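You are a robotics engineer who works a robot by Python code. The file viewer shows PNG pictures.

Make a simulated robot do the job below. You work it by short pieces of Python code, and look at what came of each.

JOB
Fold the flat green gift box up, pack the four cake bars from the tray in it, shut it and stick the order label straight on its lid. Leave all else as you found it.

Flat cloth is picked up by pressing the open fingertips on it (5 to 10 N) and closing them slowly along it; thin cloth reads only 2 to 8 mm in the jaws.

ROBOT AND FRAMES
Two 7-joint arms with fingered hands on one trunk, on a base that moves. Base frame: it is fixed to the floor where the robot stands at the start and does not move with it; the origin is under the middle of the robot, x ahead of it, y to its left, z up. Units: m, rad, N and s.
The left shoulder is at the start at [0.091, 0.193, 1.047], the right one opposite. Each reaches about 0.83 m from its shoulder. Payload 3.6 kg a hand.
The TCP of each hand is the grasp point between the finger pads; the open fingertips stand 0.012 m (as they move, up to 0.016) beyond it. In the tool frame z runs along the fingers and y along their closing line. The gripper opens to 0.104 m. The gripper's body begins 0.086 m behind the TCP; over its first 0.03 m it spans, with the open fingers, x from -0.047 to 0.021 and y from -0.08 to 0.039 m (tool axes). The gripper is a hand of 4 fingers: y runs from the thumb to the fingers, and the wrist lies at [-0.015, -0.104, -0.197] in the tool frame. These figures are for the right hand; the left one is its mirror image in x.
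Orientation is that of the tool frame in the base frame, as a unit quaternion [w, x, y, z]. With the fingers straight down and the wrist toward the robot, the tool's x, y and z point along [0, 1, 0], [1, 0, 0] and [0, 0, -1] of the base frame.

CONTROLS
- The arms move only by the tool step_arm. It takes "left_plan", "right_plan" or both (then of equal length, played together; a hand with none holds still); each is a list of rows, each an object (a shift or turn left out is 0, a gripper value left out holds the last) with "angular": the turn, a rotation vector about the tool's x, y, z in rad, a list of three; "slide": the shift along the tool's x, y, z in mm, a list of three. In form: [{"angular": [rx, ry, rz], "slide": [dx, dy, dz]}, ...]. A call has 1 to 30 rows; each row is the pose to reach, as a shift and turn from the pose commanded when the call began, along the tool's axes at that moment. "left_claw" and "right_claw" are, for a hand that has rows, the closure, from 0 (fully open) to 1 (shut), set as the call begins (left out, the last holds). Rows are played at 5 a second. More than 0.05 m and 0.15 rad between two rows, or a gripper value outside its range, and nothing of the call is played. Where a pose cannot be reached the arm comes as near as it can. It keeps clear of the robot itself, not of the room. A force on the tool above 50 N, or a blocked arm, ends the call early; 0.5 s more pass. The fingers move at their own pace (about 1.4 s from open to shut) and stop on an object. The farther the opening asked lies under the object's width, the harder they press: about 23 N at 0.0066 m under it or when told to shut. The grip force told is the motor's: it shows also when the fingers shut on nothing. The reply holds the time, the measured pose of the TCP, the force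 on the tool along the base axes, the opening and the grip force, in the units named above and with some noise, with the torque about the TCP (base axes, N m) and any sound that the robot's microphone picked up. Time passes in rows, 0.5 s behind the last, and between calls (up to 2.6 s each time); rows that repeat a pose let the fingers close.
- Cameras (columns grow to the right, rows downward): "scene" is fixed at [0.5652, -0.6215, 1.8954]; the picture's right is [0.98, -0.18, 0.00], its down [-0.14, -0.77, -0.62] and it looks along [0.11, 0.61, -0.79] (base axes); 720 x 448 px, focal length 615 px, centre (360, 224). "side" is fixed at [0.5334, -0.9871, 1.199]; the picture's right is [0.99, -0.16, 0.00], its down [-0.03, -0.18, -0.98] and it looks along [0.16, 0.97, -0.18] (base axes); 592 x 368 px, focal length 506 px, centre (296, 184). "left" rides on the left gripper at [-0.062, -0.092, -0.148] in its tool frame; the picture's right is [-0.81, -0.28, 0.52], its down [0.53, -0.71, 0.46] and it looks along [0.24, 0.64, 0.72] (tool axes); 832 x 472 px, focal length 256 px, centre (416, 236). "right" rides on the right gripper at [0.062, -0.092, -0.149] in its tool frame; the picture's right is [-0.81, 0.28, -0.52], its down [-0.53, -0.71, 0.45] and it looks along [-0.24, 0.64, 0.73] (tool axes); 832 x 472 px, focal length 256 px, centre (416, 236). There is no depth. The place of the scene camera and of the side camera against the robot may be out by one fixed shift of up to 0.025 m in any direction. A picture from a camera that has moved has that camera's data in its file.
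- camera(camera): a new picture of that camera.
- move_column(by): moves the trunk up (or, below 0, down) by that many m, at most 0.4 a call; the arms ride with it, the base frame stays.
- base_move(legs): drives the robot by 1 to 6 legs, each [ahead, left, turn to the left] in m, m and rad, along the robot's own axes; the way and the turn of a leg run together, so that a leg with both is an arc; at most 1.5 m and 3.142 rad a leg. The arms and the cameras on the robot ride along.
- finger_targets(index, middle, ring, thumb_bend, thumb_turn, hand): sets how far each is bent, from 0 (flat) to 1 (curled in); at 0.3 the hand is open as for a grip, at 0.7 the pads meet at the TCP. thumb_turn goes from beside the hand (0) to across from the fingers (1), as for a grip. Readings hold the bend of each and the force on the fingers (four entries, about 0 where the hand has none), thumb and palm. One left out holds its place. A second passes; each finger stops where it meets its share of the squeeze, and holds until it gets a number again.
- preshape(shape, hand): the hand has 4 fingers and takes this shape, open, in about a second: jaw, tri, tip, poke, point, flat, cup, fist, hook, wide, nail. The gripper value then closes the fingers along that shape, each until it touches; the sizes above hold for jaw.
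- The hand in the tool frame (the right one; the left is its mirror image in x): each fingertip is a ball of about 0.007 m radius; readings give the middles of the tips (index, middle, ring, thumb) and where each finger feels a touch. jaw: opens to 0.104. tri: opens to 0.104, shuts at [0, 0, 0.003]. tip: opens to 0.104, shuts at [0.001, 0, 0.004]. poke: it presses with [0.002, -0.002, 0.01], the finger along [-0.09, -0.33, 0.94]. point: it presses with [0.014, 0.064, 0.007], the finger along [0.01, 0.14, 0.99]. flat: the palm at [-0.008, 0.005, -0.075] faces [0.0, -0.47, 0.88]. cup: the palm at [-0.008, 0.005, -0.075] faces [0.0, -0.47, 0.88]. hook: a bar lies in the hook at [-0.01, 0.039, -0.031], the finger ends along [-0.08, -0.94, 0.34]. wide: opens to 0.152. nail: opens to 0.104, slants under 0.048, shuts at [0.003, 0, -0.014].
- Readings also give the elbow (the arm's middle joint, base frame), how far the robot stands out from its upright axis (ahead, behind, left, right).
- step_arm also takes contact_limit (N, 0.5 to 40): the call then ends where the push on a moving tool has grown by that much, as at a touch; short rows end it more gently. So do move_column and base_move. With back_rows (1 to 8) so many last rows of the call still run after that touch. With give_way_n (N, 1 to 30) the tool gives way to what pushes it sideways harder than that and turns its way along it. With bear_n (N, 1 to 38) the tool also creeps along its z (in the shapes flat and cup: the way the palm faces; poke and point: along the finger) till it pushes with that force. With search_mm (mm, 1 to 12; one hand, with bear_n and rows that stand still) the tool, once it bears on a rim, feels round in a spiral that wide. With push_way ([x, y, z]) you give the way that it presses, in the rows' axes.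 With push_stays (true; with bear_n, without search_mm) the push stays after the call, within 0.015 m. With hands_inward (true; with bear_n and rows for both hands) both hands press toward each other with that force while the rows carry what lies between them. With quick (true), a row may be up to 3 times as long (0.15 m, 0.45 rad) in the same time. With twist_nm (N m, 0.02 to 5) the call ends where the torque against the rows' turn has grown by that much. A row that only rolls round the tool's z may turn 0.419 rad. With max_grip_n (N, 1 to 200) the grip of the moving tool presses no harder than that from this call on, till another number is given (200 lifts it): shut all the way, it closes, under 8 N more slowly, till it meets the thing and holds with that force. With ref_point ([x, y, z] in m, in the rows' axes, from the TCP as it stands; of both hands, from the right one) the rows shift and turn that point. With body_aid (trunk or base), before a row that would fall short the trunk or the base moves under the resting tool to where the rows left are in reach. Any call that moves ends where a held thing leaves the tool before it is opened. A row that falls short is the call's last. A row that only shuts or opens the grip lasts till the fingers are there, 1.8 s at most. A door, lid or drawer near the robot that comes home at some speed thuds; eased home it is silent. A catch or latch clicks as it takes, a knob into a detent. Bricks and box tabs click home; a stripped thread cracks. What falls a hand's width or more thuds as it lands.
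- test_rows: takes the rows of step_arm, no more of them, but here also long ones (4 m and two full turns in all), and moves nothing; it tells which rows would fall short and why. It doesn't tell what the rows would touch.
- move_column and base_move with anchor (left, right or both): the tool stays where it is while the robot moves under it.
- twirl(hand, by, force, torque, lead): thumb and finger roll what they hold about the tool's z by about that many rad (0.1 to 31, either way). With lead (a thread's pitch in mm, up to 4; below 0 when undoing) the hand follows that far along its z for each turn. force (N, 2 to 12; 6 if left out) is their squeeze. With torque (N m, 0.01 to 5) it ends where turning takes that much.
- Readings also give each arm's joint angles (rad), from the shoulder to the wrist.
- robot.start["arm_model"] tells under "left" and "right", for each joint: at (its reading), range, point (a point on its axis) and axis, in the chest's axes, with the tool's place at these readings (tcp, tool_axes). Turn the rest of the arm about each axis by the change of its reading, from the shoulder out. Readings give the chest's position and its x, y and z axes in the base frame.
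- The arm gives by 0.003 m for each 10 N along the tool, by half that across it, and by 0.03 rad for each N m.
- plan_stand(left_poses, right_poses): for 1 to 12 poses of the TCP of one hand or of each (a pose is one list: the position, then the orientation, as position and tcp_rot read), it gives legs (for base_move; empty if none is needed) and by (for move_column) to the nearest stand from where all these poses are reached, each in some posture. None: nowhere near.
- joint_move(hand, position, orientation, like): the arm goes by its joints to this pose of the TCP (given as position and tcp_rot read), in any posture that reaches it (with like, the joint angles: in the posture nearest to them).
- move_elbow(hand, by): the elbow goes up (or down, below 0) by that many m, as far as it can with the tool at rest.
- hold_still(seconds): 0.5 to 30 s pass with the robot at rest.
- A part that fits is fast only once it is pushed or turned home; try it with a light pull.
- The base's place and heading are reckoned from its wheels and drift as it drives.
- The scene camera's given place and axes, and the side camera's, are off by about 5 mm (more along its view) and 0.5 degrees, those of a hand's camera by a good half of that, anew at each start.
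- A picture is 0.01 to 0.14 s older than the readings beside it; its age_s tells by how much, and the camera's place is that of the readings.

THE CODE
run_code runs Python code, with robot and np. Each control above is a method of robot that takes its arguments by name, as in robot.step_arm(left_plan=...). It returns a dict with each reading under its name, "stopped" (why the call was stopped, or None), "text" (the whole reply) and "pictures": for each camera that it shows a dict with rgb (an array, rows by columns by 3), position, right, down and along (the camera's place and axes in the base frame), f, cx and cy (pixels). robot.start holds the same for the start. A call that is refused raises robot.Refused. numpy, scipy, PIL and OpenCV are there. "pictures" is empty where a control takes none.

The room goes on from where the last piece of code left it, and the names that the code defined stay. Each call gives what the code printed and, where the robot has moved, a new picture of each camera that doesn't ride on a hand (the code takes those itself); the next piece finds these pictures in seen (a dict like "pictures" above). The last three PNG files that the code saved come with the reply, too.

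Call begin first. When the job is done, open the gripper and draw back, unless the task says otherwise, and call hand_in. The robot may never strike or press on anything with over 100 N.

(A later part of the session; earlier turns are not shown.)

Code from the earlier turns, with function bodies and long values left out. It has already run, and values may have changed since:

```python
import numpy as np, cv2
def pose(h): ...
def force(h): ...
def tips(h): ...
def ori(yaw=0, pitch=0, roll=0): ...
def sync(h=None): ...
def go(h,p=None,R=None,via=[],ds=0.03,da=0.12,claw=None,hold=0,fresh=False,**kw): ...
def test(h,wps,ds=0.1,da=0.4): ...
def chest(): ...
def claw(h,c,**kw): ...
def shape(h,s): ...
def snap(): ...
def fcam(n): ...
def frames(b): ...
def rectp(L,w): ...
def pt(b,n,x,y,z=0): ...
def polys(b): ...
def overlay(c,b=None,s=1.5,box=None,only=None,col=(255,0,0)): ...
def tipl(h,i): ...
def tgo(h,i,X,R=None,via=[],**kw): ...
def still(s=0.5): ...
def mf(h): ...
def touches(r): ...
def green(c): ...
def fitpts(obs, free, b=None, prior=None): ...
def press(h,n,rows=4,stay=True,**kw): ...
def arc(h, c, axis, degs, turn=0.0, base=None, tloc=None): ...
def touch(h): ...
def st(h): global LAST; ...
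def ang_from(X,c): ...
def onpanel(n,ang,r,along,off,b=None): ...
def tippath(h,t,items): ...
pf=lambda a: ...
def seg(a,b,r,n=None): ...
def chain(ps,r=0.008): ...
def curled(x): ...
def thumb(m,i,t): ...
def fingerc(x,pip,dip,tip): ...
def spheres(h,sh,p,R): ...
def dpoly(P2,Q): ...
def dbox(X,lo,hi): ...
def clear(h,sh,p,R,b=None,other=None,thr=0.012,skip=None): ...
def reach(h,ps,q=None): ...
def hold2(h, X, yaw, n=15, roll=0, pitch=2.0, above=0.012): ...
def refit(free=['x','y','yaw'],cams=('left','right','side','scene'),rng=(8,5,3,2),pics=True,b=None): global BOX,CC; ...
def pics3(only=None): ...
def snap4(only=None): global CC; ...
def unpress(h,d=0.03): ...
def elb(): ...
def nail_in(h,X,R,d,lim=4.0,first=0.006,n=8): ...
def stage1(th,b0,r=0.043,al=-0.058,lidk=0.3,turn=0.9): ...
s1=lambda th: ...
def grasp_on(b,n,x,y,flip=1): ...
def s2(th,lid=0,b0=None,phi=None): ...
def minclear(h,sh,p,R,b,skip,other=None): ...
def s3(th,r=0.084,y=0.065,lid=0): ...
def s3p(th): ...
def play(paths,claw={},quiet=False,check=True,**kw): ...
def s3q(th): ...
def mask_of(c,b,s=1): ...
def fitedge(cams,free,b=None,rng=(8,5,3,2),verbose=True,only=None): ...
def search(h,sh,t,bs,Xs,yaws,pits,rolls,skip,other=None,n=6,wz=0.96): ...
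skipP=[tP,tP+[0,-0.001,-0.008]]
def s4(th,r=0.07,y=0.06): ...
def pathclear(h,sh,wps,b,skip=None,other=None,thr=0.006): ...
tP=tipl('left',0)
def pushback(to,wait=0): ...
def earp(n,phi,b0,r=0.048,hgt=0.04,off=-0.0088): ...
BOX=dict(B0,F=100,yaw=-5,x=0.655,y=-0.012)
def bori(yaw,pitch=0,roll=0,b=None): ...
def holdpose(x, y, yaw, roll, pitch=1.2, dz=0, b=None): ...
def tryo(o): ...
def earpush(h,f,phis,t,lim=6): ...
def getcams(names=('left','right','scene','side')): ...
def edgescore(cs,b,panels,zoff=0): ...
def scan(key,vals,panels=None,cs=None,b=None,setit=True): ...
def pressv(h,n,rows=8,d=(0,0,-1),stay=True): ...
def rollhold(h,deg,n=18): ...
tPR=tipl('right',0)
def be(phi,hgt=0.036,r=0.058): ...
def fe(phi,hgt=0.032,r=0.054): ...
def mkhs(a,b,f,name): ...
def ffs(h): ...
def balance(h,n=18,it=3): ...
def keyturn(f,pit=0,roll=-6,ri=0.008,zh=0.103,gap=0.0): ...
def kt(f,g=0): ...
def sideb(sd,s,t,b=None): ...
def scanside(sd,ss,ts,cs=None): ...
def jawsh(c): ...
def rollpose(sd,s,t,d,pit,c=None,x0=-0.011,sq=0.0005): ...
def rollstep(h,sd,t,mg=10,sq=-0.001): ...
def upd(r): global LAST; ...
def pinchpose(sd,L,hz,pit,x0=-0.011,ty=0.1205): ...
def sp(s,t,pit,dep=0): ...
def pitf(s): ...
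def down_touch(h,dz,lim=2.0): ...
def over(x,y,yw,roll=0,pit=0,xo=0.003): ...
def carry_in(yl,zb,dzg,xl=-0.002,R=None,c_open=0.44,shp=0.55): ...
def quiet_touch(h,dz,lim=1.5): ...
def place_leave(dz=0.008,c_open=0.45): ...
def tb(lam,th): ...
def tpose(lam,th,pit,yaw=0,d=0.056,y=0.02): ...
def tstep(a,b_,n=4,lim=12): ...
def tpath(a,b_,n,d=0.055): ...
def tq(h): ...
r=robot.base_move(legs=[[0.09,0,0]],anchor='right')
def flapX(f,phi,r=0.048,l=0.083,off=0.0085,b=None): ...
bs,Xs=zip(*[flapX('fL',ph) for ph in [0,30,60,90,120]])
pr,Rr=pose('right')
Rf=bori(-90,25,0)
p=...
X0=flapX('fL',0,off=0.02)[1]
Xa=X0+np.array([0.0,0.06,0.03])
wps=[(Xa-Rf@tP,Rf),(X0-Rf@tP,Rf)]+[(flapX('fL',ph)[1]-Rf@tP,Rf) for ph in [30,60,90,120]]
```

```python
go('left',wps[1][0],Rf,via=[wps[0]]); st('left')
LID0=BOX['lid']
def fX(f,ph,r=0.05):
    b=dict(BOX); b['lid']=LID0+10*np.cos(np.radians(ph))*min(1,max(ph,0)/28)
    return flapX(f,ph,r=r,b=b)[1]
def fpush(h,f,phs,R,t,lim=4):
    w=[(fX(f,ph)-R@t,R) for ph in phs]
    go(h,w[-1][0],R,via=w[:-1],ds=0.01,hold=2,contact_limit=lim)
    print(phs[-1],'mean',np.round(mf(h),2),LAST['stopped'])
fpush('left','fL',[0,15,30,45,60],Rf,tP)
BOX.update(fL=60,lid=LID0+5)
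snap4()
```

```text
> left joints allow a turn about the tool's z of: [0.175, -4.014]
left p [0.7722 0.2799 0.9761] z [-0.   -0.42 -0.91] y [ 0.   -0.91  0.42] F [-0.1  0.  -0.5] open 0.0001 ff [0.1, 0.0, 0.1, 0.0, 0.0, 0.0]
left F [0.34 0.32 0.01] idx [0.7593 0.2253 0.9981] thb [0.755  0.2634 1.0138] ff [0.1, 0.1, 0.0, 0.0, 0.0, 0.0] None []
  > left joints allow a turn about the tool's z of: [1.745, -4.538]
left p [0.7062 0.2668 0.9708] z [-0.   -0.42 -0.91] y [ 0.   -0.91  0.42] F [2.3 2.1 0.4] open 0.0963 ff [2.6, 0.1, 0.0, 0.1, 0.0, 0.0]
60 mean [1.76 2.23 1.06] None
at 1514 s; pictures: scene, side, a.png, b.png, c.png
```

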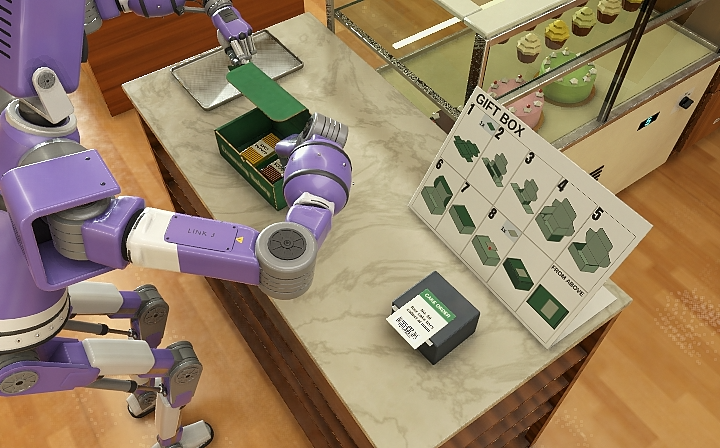

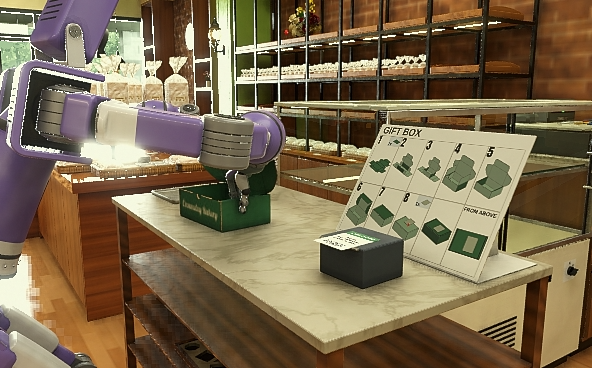

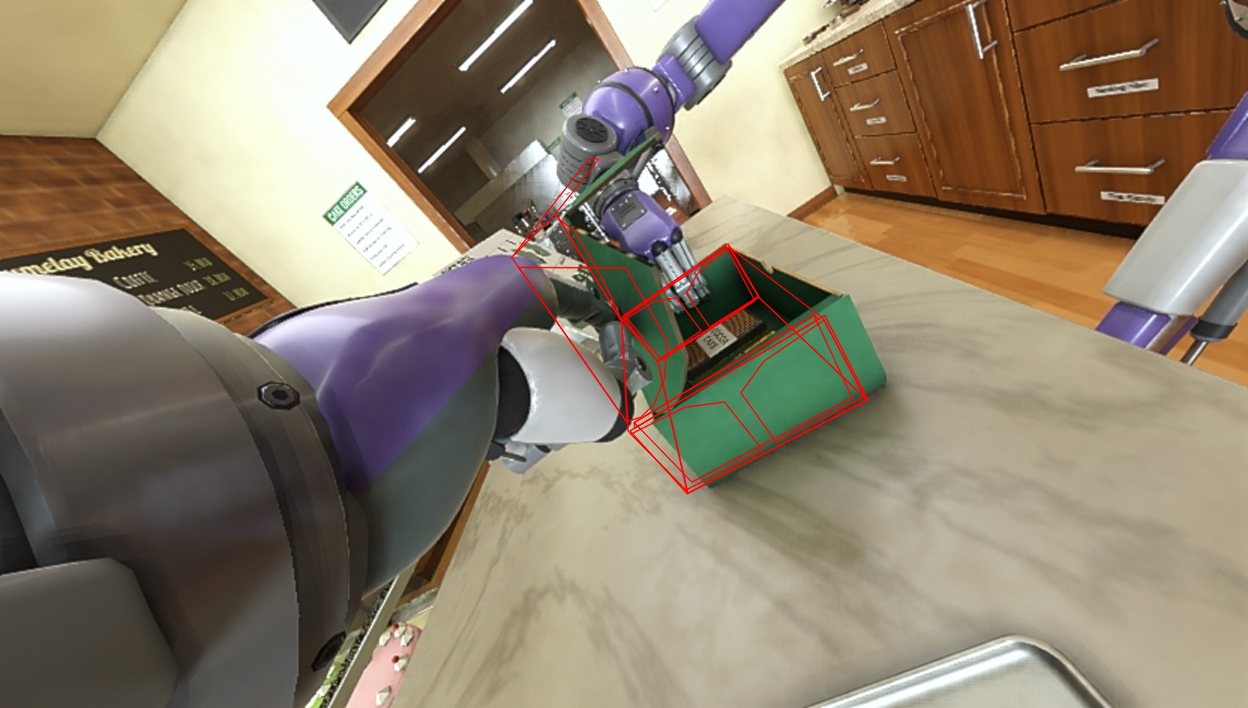

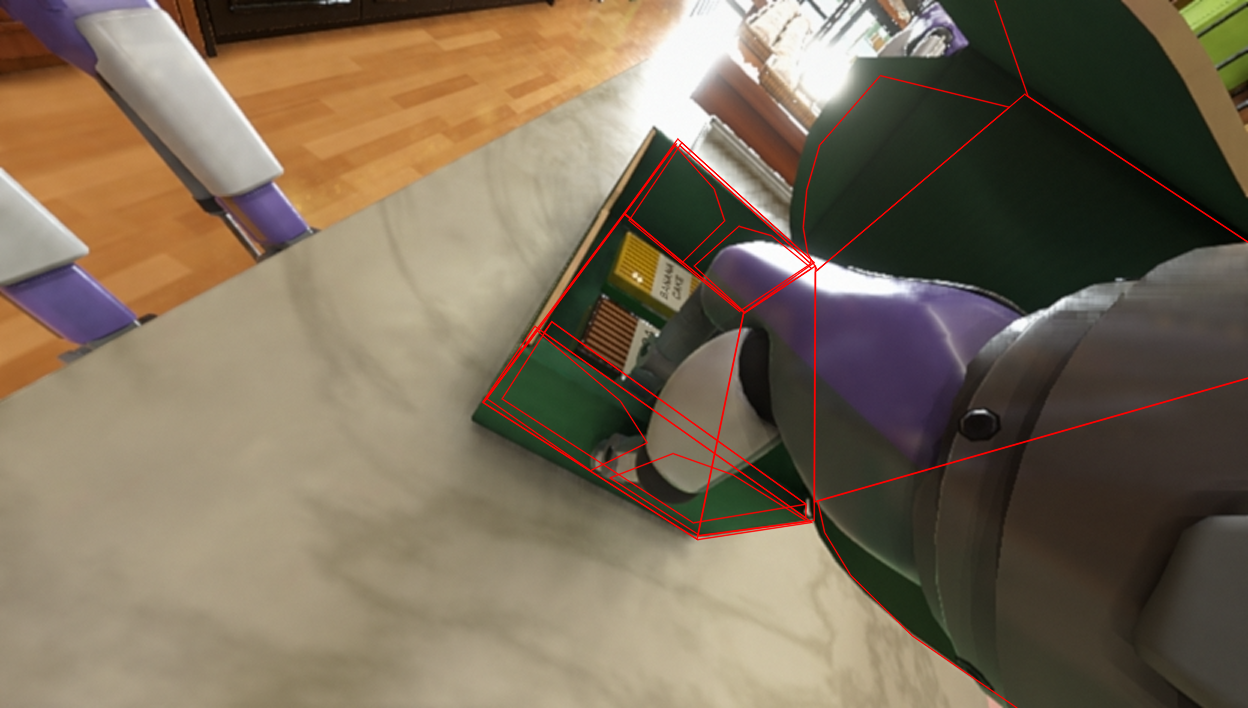

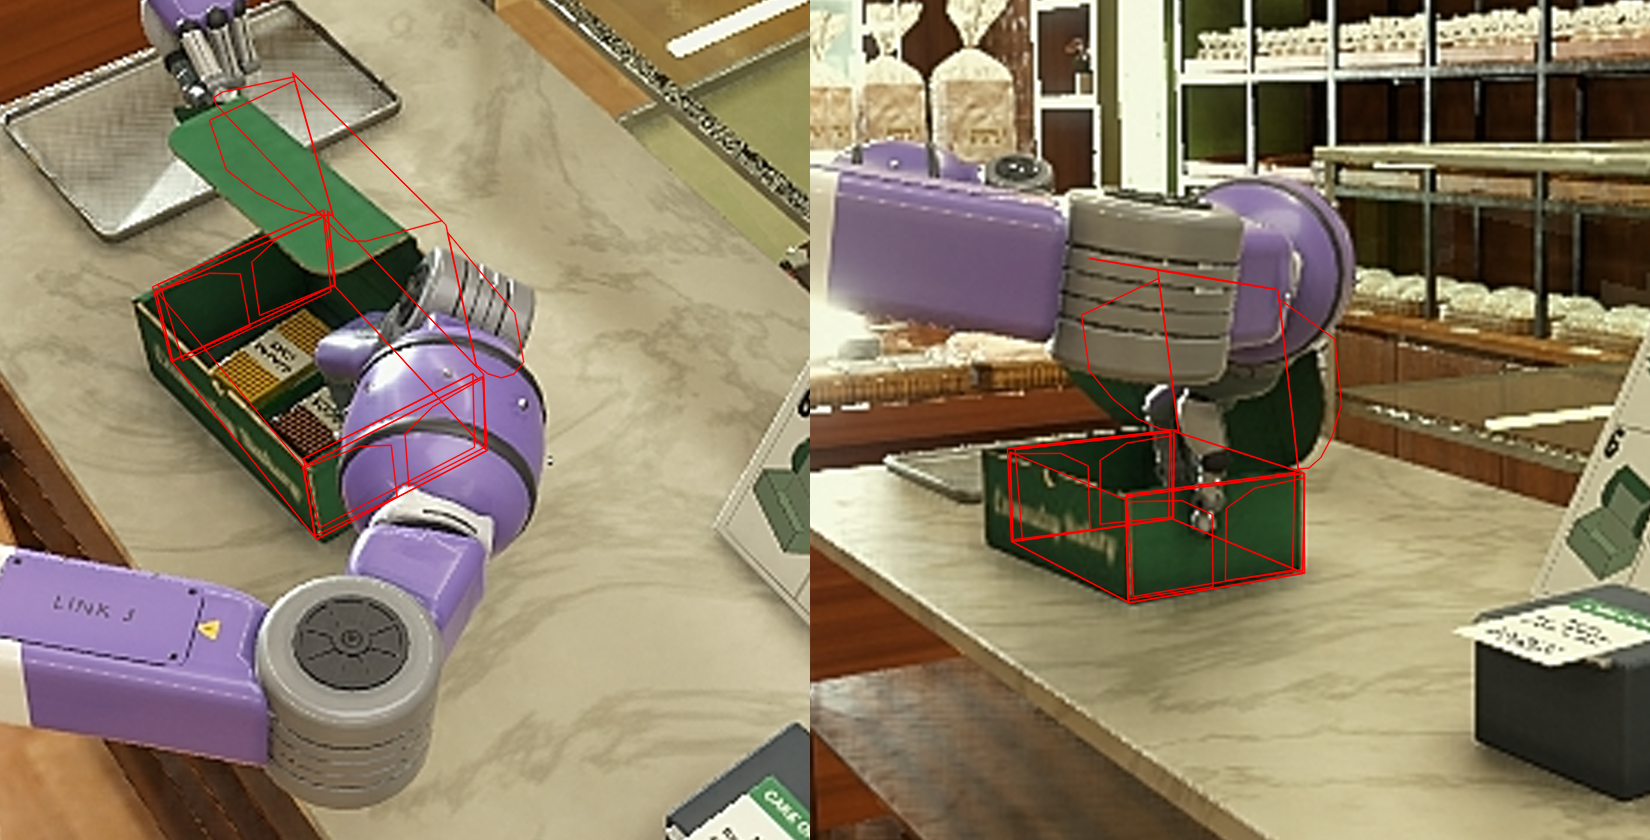

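```python
BOX.update(x=0.657,y=0.072,yaw=5,lid=22,fL=35,tuck=73)
refit(['x','y','yaw','lid','fL'],pics=True)
def inflap(f,X):
    o=pt(BOX,f,0,0,0); ex=(pt(BOX,f,1,0,0)-o); ey=(pt(BOX,f,0,1,0)-o); ez=(pt(BOX,f,0,0,1)-o)
    return np.round([(X-o)@ex,(X-o)@ey,(X-o)@ez],4)
print(inflap('fL',tips('left')[0]), force('right'))
```

```text
{'x': 0.6555, 'y': 0.0772, 'yaw': 5.0, 'lid': 17.0, 'fL': 27.9} n [241, 79, 309, 230] med 0.45
[ 0.0298 -0.082  -0.0085] [-0.9246 -1.7762  3.4   ]
at 1514 s; pictures: a.png, b.png, c.png
```

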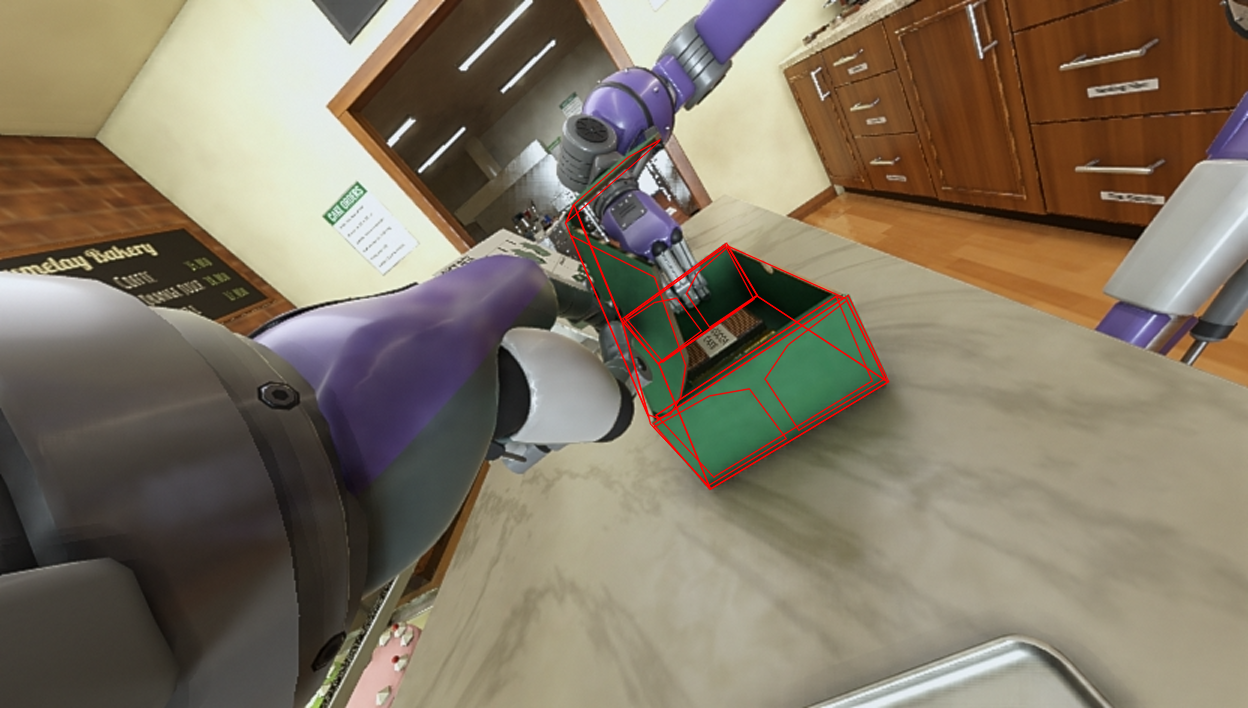

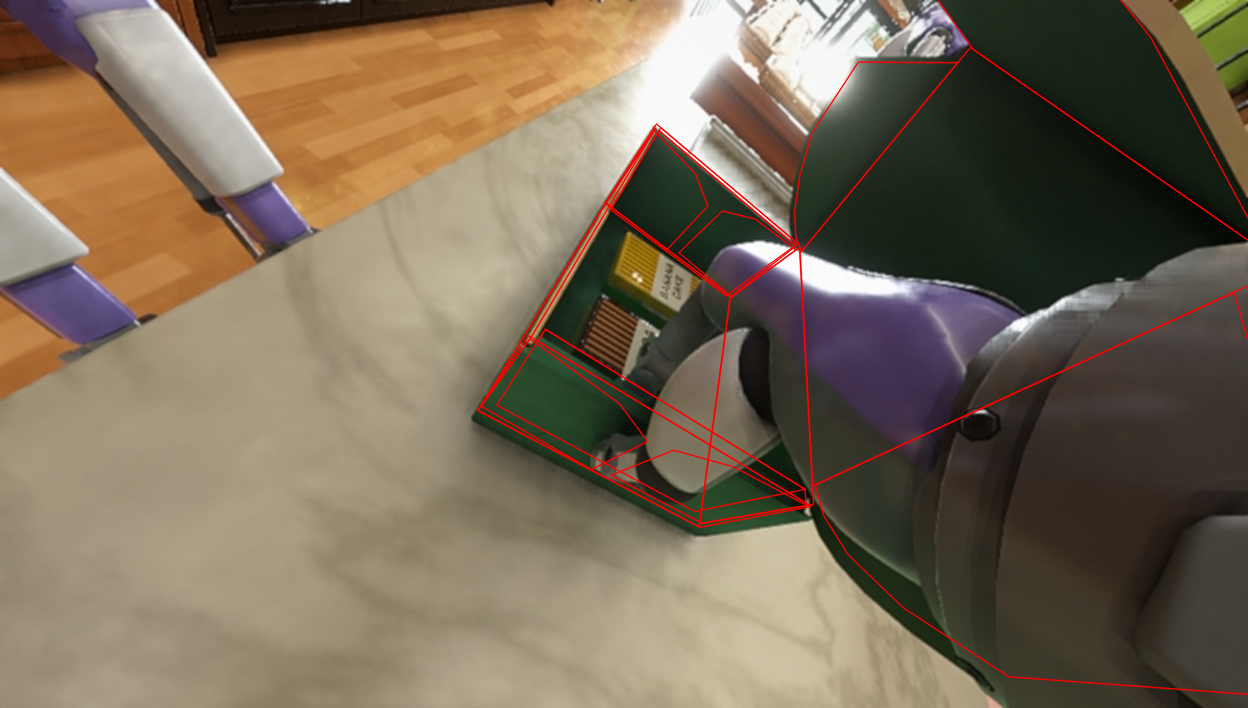

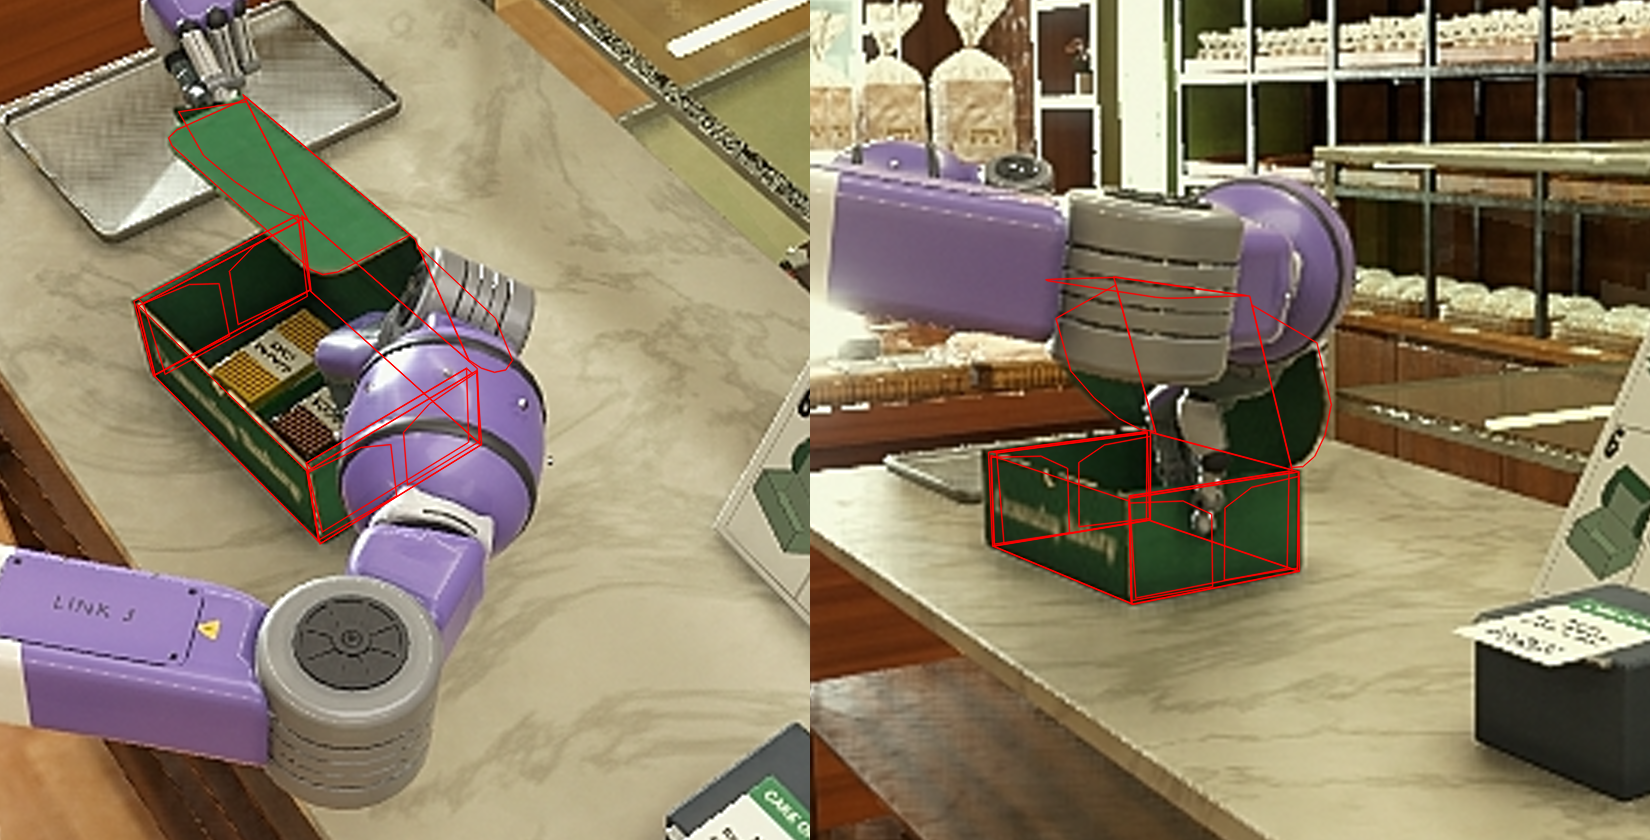

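```python
def fstep(h,f,ph,dl=0,r=0.055,l=0.085,R=None,t=None,via=[],pics=False,lim=4):
    R=Rf if R is None else R; t=tP if t is None else t
    b=dict(BOX); b['lid']+=dl
    X=flapX(f,ph,r=r,l=l,b=b)[1]
    go(h,X-R@t,R,via=via,ds=0.008,hold=2,contact_limit=lim)
    F=np.round(mf(h),2); s=LAST['stopped']
    BOX[f]=ph; BOX['lid']=b['lid']
    refit(['x','y','yaw','lid',f],pics=pics)
    print('F',F,s,'tip in flap',inflap(f,tips(h)[0]))
fstep('left','fL',28,dl=-2)
fstep('left','fL',42,dl=0)
fstep('left','fL',58,dl=-2,pics=True)
```

```text
> left joints allow a turn about the tool's z of: [1.745, -4.014]
left p [0.6957 0.2888 0.9714] z [-0.   -0.42 -0.91] y [ 0.   -0.91  0.42] F [-0.6 -0.2  1.1] open 0.0963 ff [1.2, 0.0, 0.0, 0.0, 0.0, 0.0]
{'x': 0.6513, 'y': 0.0785, 'yaw': 8.0, 'lid': 14.6, 'fL': 19.4} n [234, 56, 311, 240] med 0.35
F [ 1.22 -0.04  0.38] None tip in flap [ 0.0474 -0.0824 -0.0104]
  > left joints allow a turn about the tool's z of: [1.92, -4.363]
left p [0.6714 0.2856 0.9695] z [ 0.   -0.42 -0.91] y [ 0.   -0.91  0.42] F [ 1.7  0.4 -0.5] open 0.0963 ff [1.6, 0.0, 0.0, 0.0, 0.0, 0.0]
{'x': 0.6472, 'y': 0.0782, 'yaw': 10.6, 'lid': 14.8, 'fL': 32.6} n [193, 27, 315, 249] med 0.26
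F [1.37 1.   0.07] None tip in flap [ 0.0514 -0.0831 -0.0088]
  > left joints allow a turn about the tool's z of: [2.094, -4.363]
left p [0.6548 0.2728 0.9683] z [-0.   -0.42 -0.91] y [ 0.   -0.91  0.42] F [ 0.3  1.6 -0.4] open 0.0 ff [2.2, 0.0, 0.0, 0.1, 0.0, 0.0]
{'x': 0.6441, 'y': 0.077, 'yaw': 12.4, 'lid': 14.2, 'fL': 52.7} n [169, 82, 293, 235] med 0.53
F [ 1.53  1.81 -0.32] None tip in flap [ 0.0466 -0.0868 -0.0097]
at 1519 s; pictures: scene, side, a.png, b.png, c.png
```

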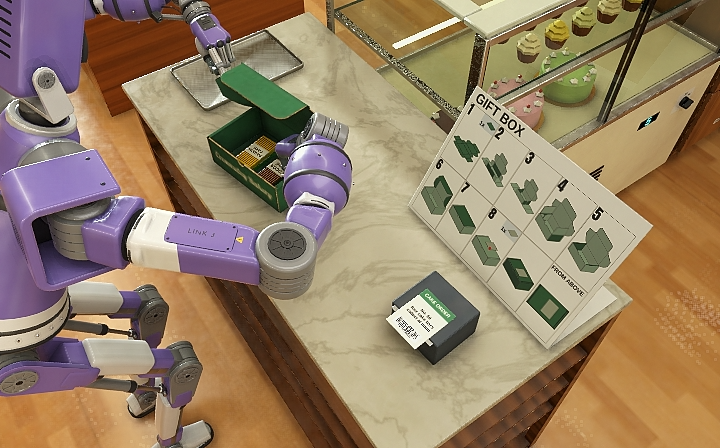

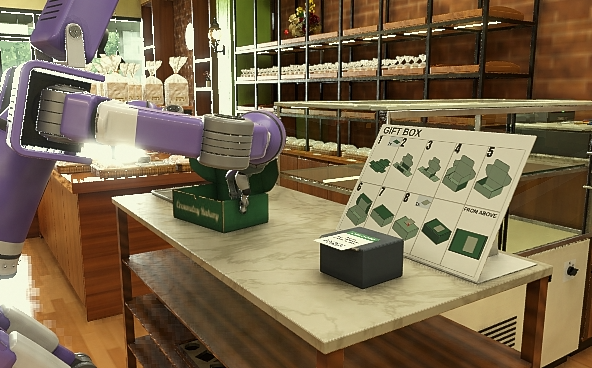

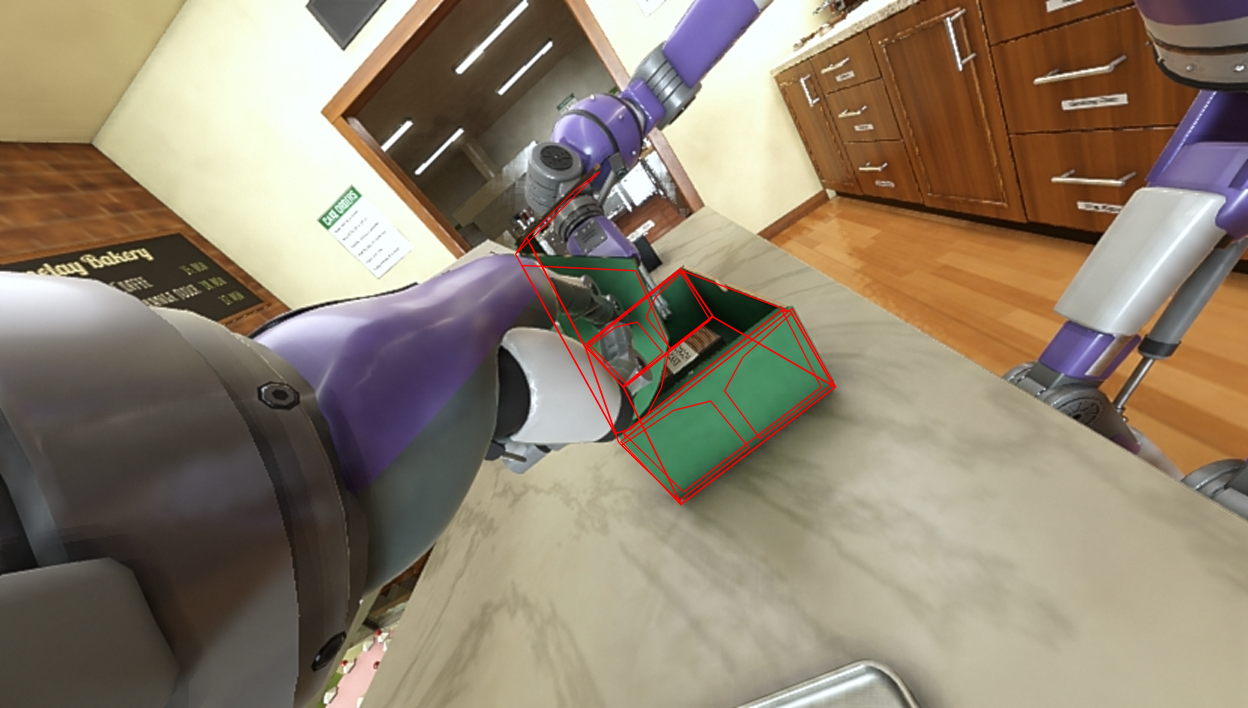

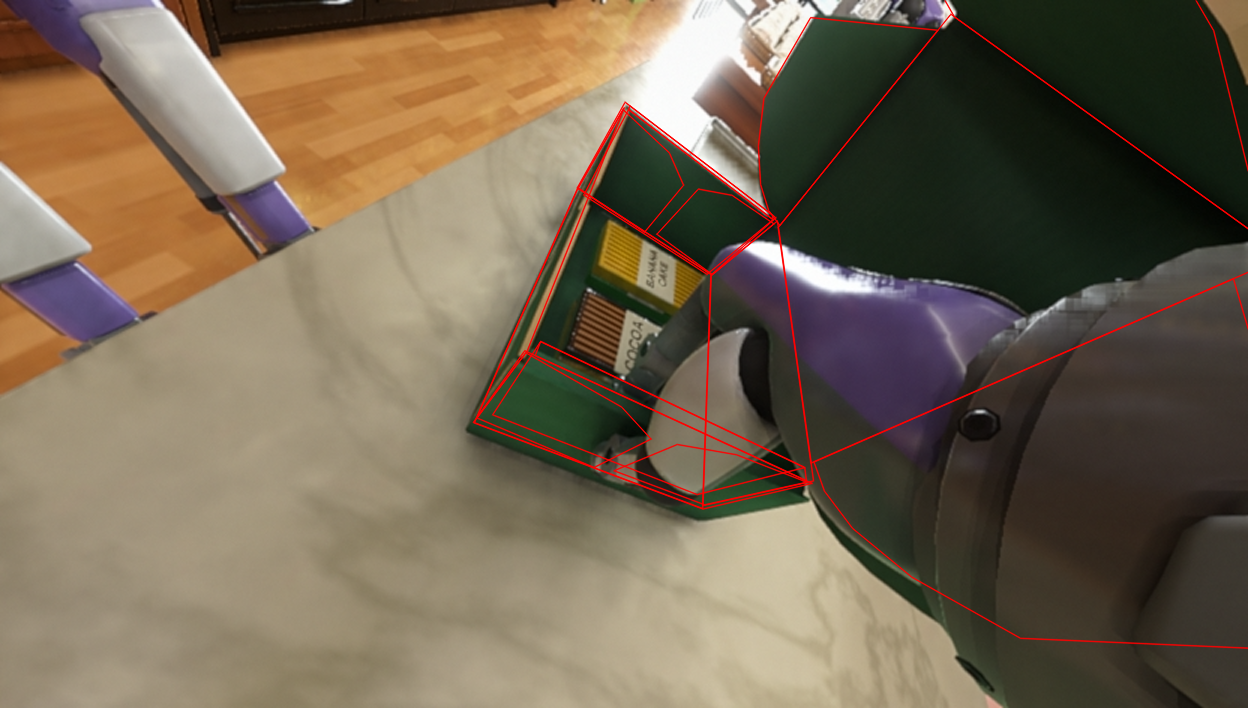

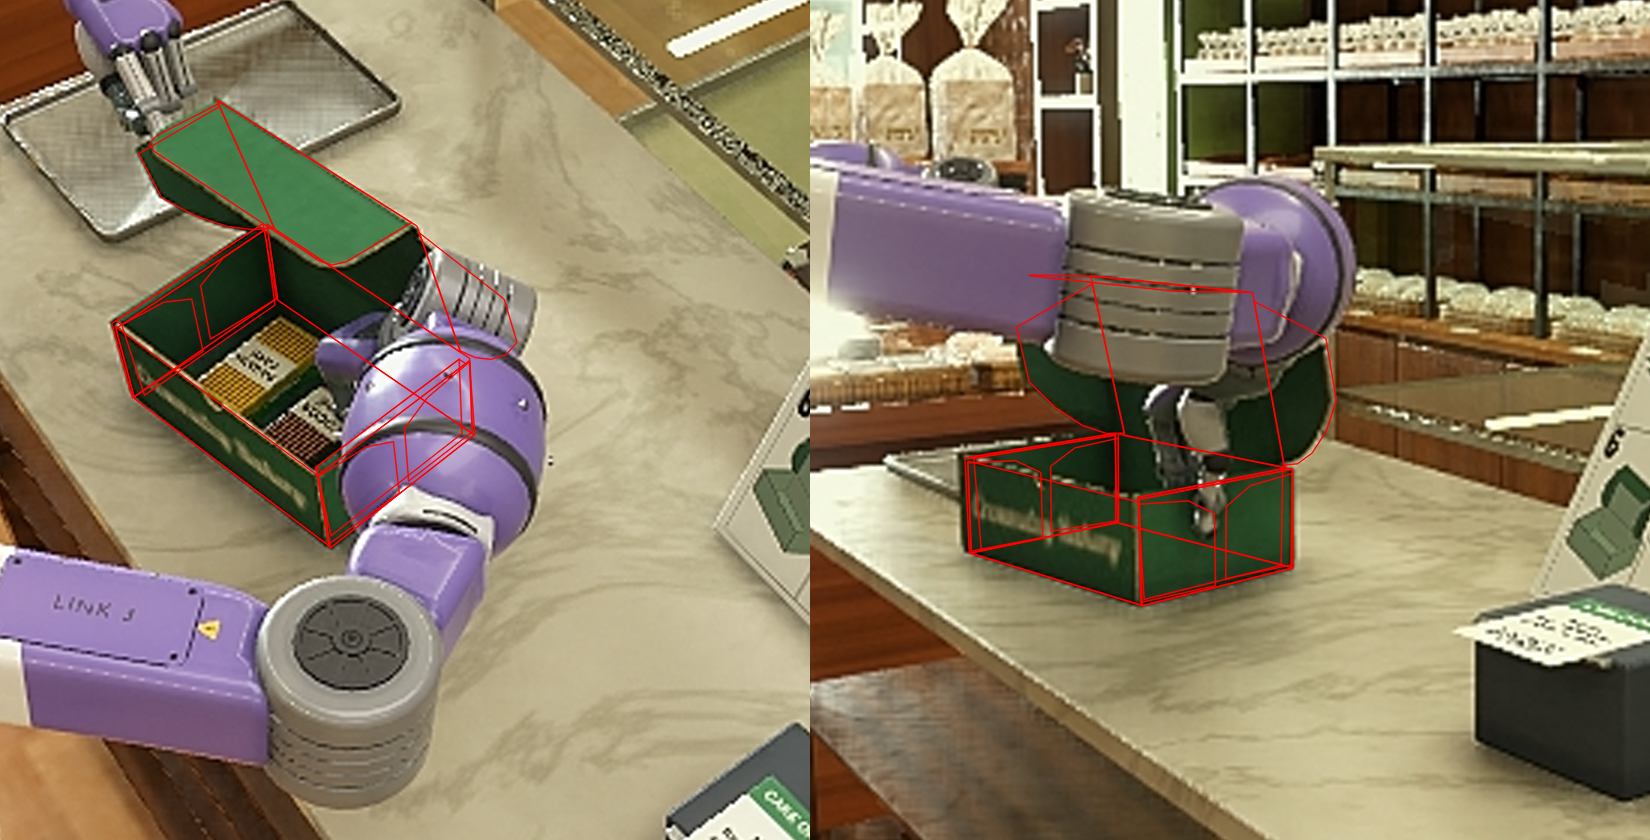

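```python
fstep('left','fL',70,dl=-3,r=0.052)
fstep('left','fL',86,dl=-3,r=0.052)
fstep('left','fL',102,dl=-3,r=0.052,pics=True)
```

```text
> left joints allow a turn about the tool's z of: [2.094, -3.665]
left p [0.648  0.26   0.9674] z [-0.   -0.42 -0.91] y [ 0.   -0.91  0.42] F [ 0.4  1.7 -0.8] open 0.0 ff [1.9, 0.1, 0.0, 0.1, 0.1, 0.0]
{'x': 0.6443, 'y': 0.0779, 'yaw': 12.2, 'lid': 13.2, 'fL': 70.7} n [149, 35, 284, 246] med 0.33
F [ 1.36  1.69 -0.06] None tip in flap [ 0.0492 -0.0871 -0.0071]
  > left joints allow a turn about the tool's z of: [2.269, -3.665]
left p [0.6472 0.2475 0.9683] z [-0.   -0.42 -0.91] y [ 0.   -0.91  0.42] F [-0.1  1.2  0.9] open 0.0961 ff [1.7, 0.0, 0.0, 0.0, 0.0, 0.0]
{'x': 0.6446, 'y': 0.0762, 'yaw': 12.0, 'lid': 12.5, 'fL': 79.7} n [151, 65, 297, 224] med 0.4
F [0.38 2.   0.41] None tip in flap [ 0.0499 -0.0861 -0.0067]
  > left joints allow a turn about the tool's z of: [2.269, -0.873]
left p [0.6505 0.2302 0.9696] z [-0.   -0.42 -0.91] y [-0.   -0.91  0.42] F [ 0.9  0.9 -0.3] open 0.0 ff [1.1, 0.1, 0.0, 0.0, 0.0, 0.0]
{'x': 0.6498, 'y': 0.0738, 'yaw': 9.0, 'lid': 7.3, 'fL': 94.1} n [157, 119, 297, 224] med 0.48
F [-0.17  1.52  0.26] None tip in flap [ 0.0662 -0.0839 -0.0053]
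at 1524 s; pictures: scene, side, a.png, b.png, c.png
```

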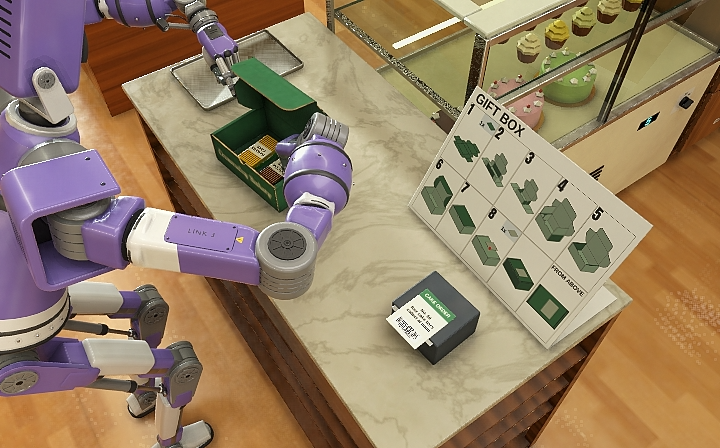

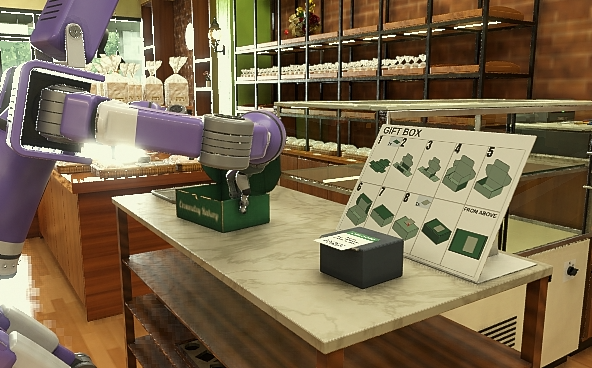

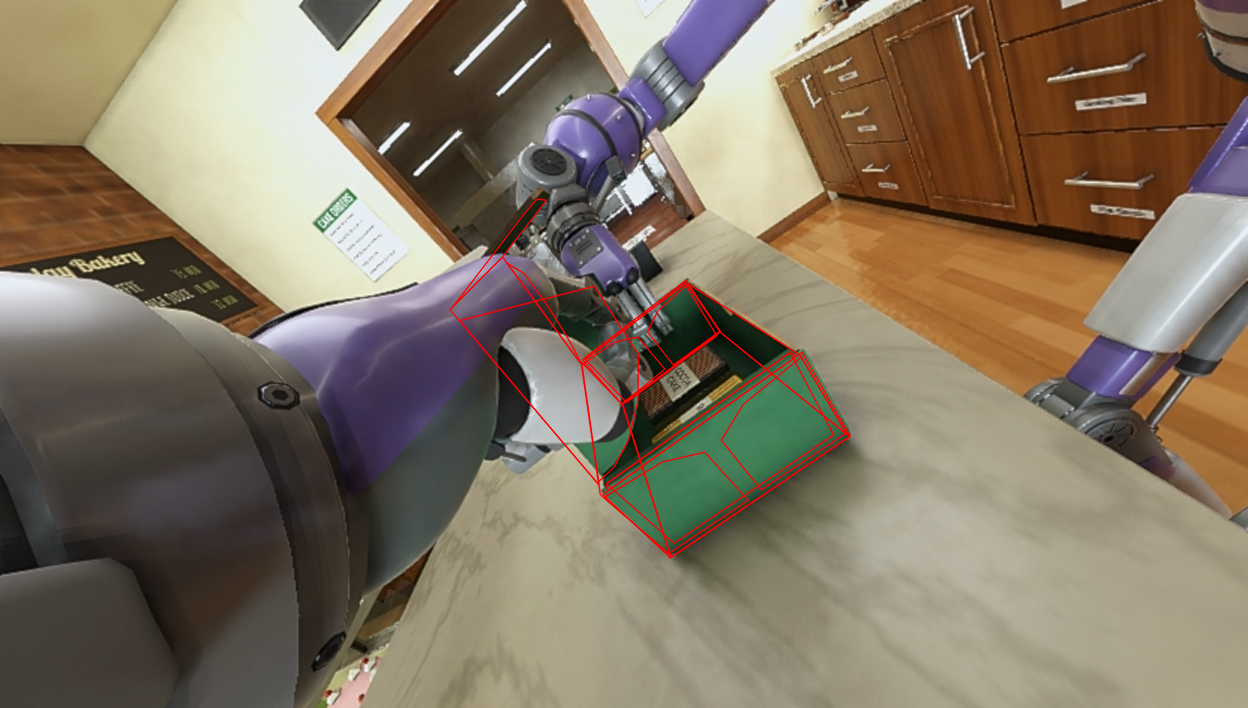

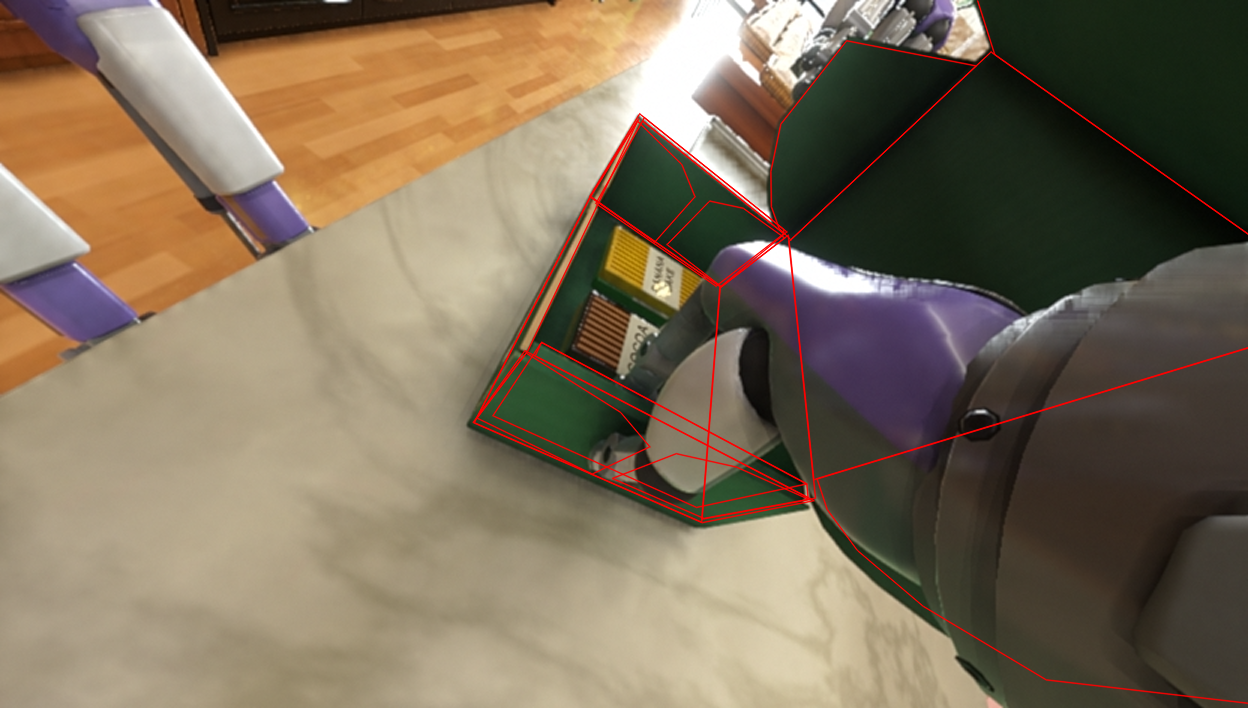

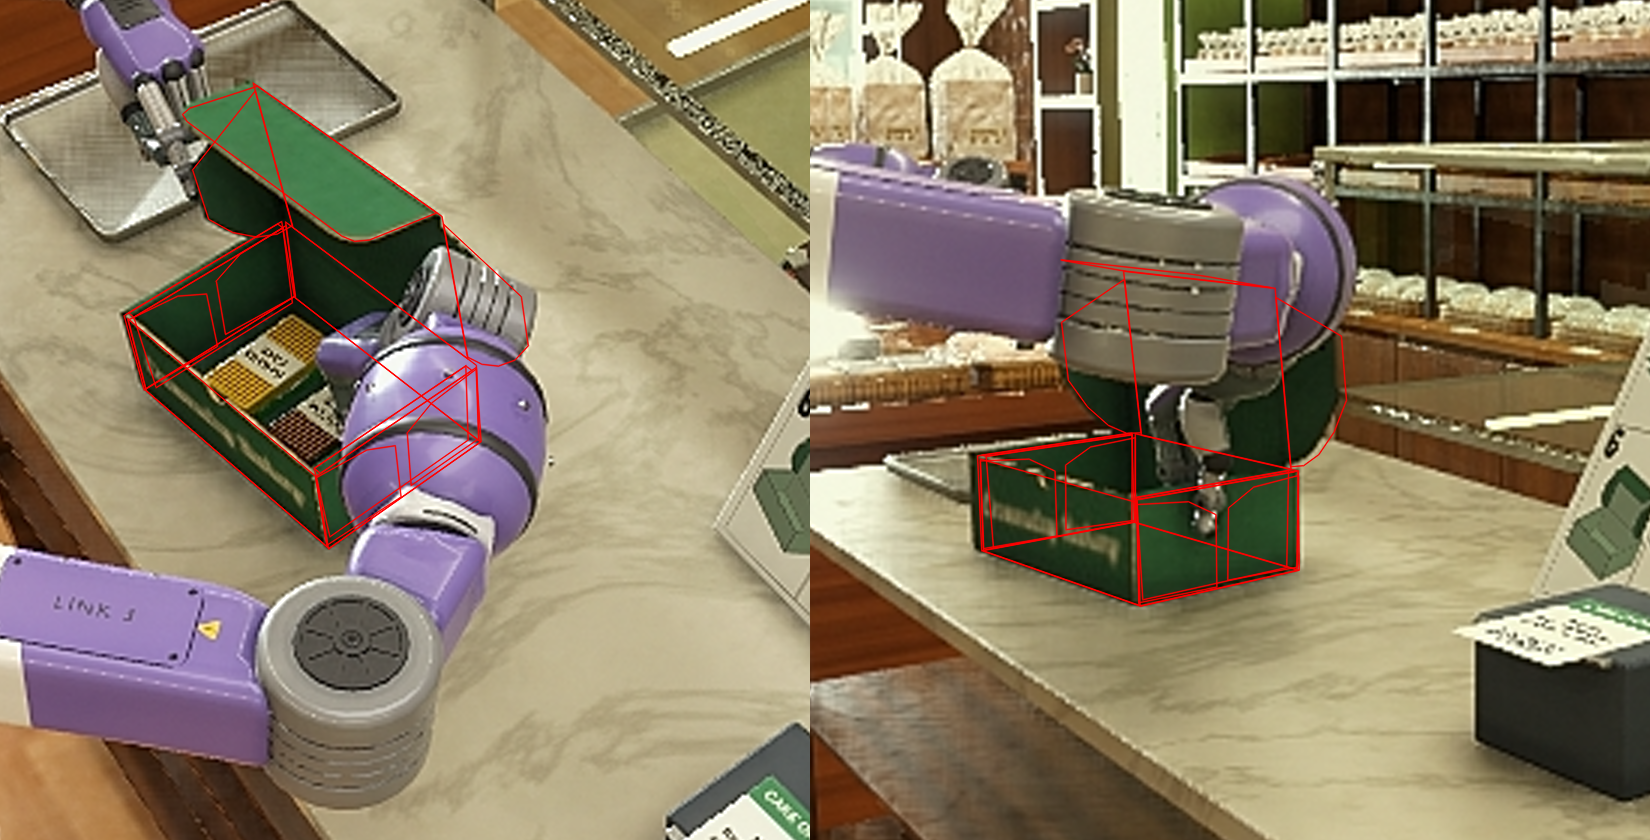

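```python
p,R=pose('left')
go('left',p+np.array([0.0,0.045,0]),Rf)
BOX.update(fL=68,lid=5)
refit(['x','y','yaw','lid','fL'],pics=False)
b,X=flapX('fL',BOX['fL'],r=0.042,l=0.085,off=0.016)
go('left',X-Rf@tP,Rf,contact_limit=2)
fstep('left','fL',88,dl=0,r=0.040)
fstep('left','fL',104,dl=0,r=0.040,pics=True)
```

```text
> left joints allow a turn about the tool's z of: [2.094, -3.84]
left p [0.6501 0.2764 0.9695] z [-0.   -0.43 -0.91] y [ 0.   -0.91  0.43] F [-0.6  0.5  0.3] open 0.096 ff [0.1, 0.0, 0.0, 0.1, 0.1, 0.1]
{'x': 0.6533, 'y': 0.0766, 'yaw': 6.7, 'lid': 6.1, 'fL': 66.4} n [160, 98, 307, 232] med 0.41
  > left joints allow a turn about the tool's z of: [1.92, -4.014]
left p [0.6902 0.2682 0.9716] z [-0.   -0.43 -0.91] y [ 0.   -0.91  0.43] F [-0.5 -0.2  0.2] open 0.096 ff [0.0, 0.1, 0.1, 0.0, 0.0, 0.0]
  > left joints allow a turn about the tool's z of: [1.92, -3.84]
left p [0.6845 0.2463 0.9735] z [ 0.   -0.43 -0.9 ] y [ 0.   -0.9   0.43] F [-0.8  2.7 -0.7] open 0.096 ff [1.7, 0.1, 0.0, 0.0, 0.0, 0.0]
{'x': 0.6531, 'y': 0.076, 'yaw': 6.5, 'lid': 6.7, 'fL': 80.5} n [177, 91, 298, 226] med 0.49
F [-0.01  1.3   0.11] None tip in flap [ 0.0406 -0.085  -0.0056]
  > left joints allow a turn about the tool's z of: [2.094, -3.84]
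left p [0.6833 0.2338 0.9729] z [-0.   -0.43 -0.9 ] y [ 0.   -0.9   0.43] F [ 0.2  2.6 -0.3] open 0.0002 ff [2.2, 0.1, 0.0, 0.1, 0.1, 0.1]
{'x': 0.6539, 'y': 0.0755, 'yaw': 5.7, 'lid': 6.9, 'fL': 97.8} n [158, 100, 294, 224] med 0.5
F [0.32 2.77 0.18] None tip in flap [ 0.0424 -0.086  -0.005 ]
at 1530 s; pictures: scene, side, a.png, b.png, c.png
```

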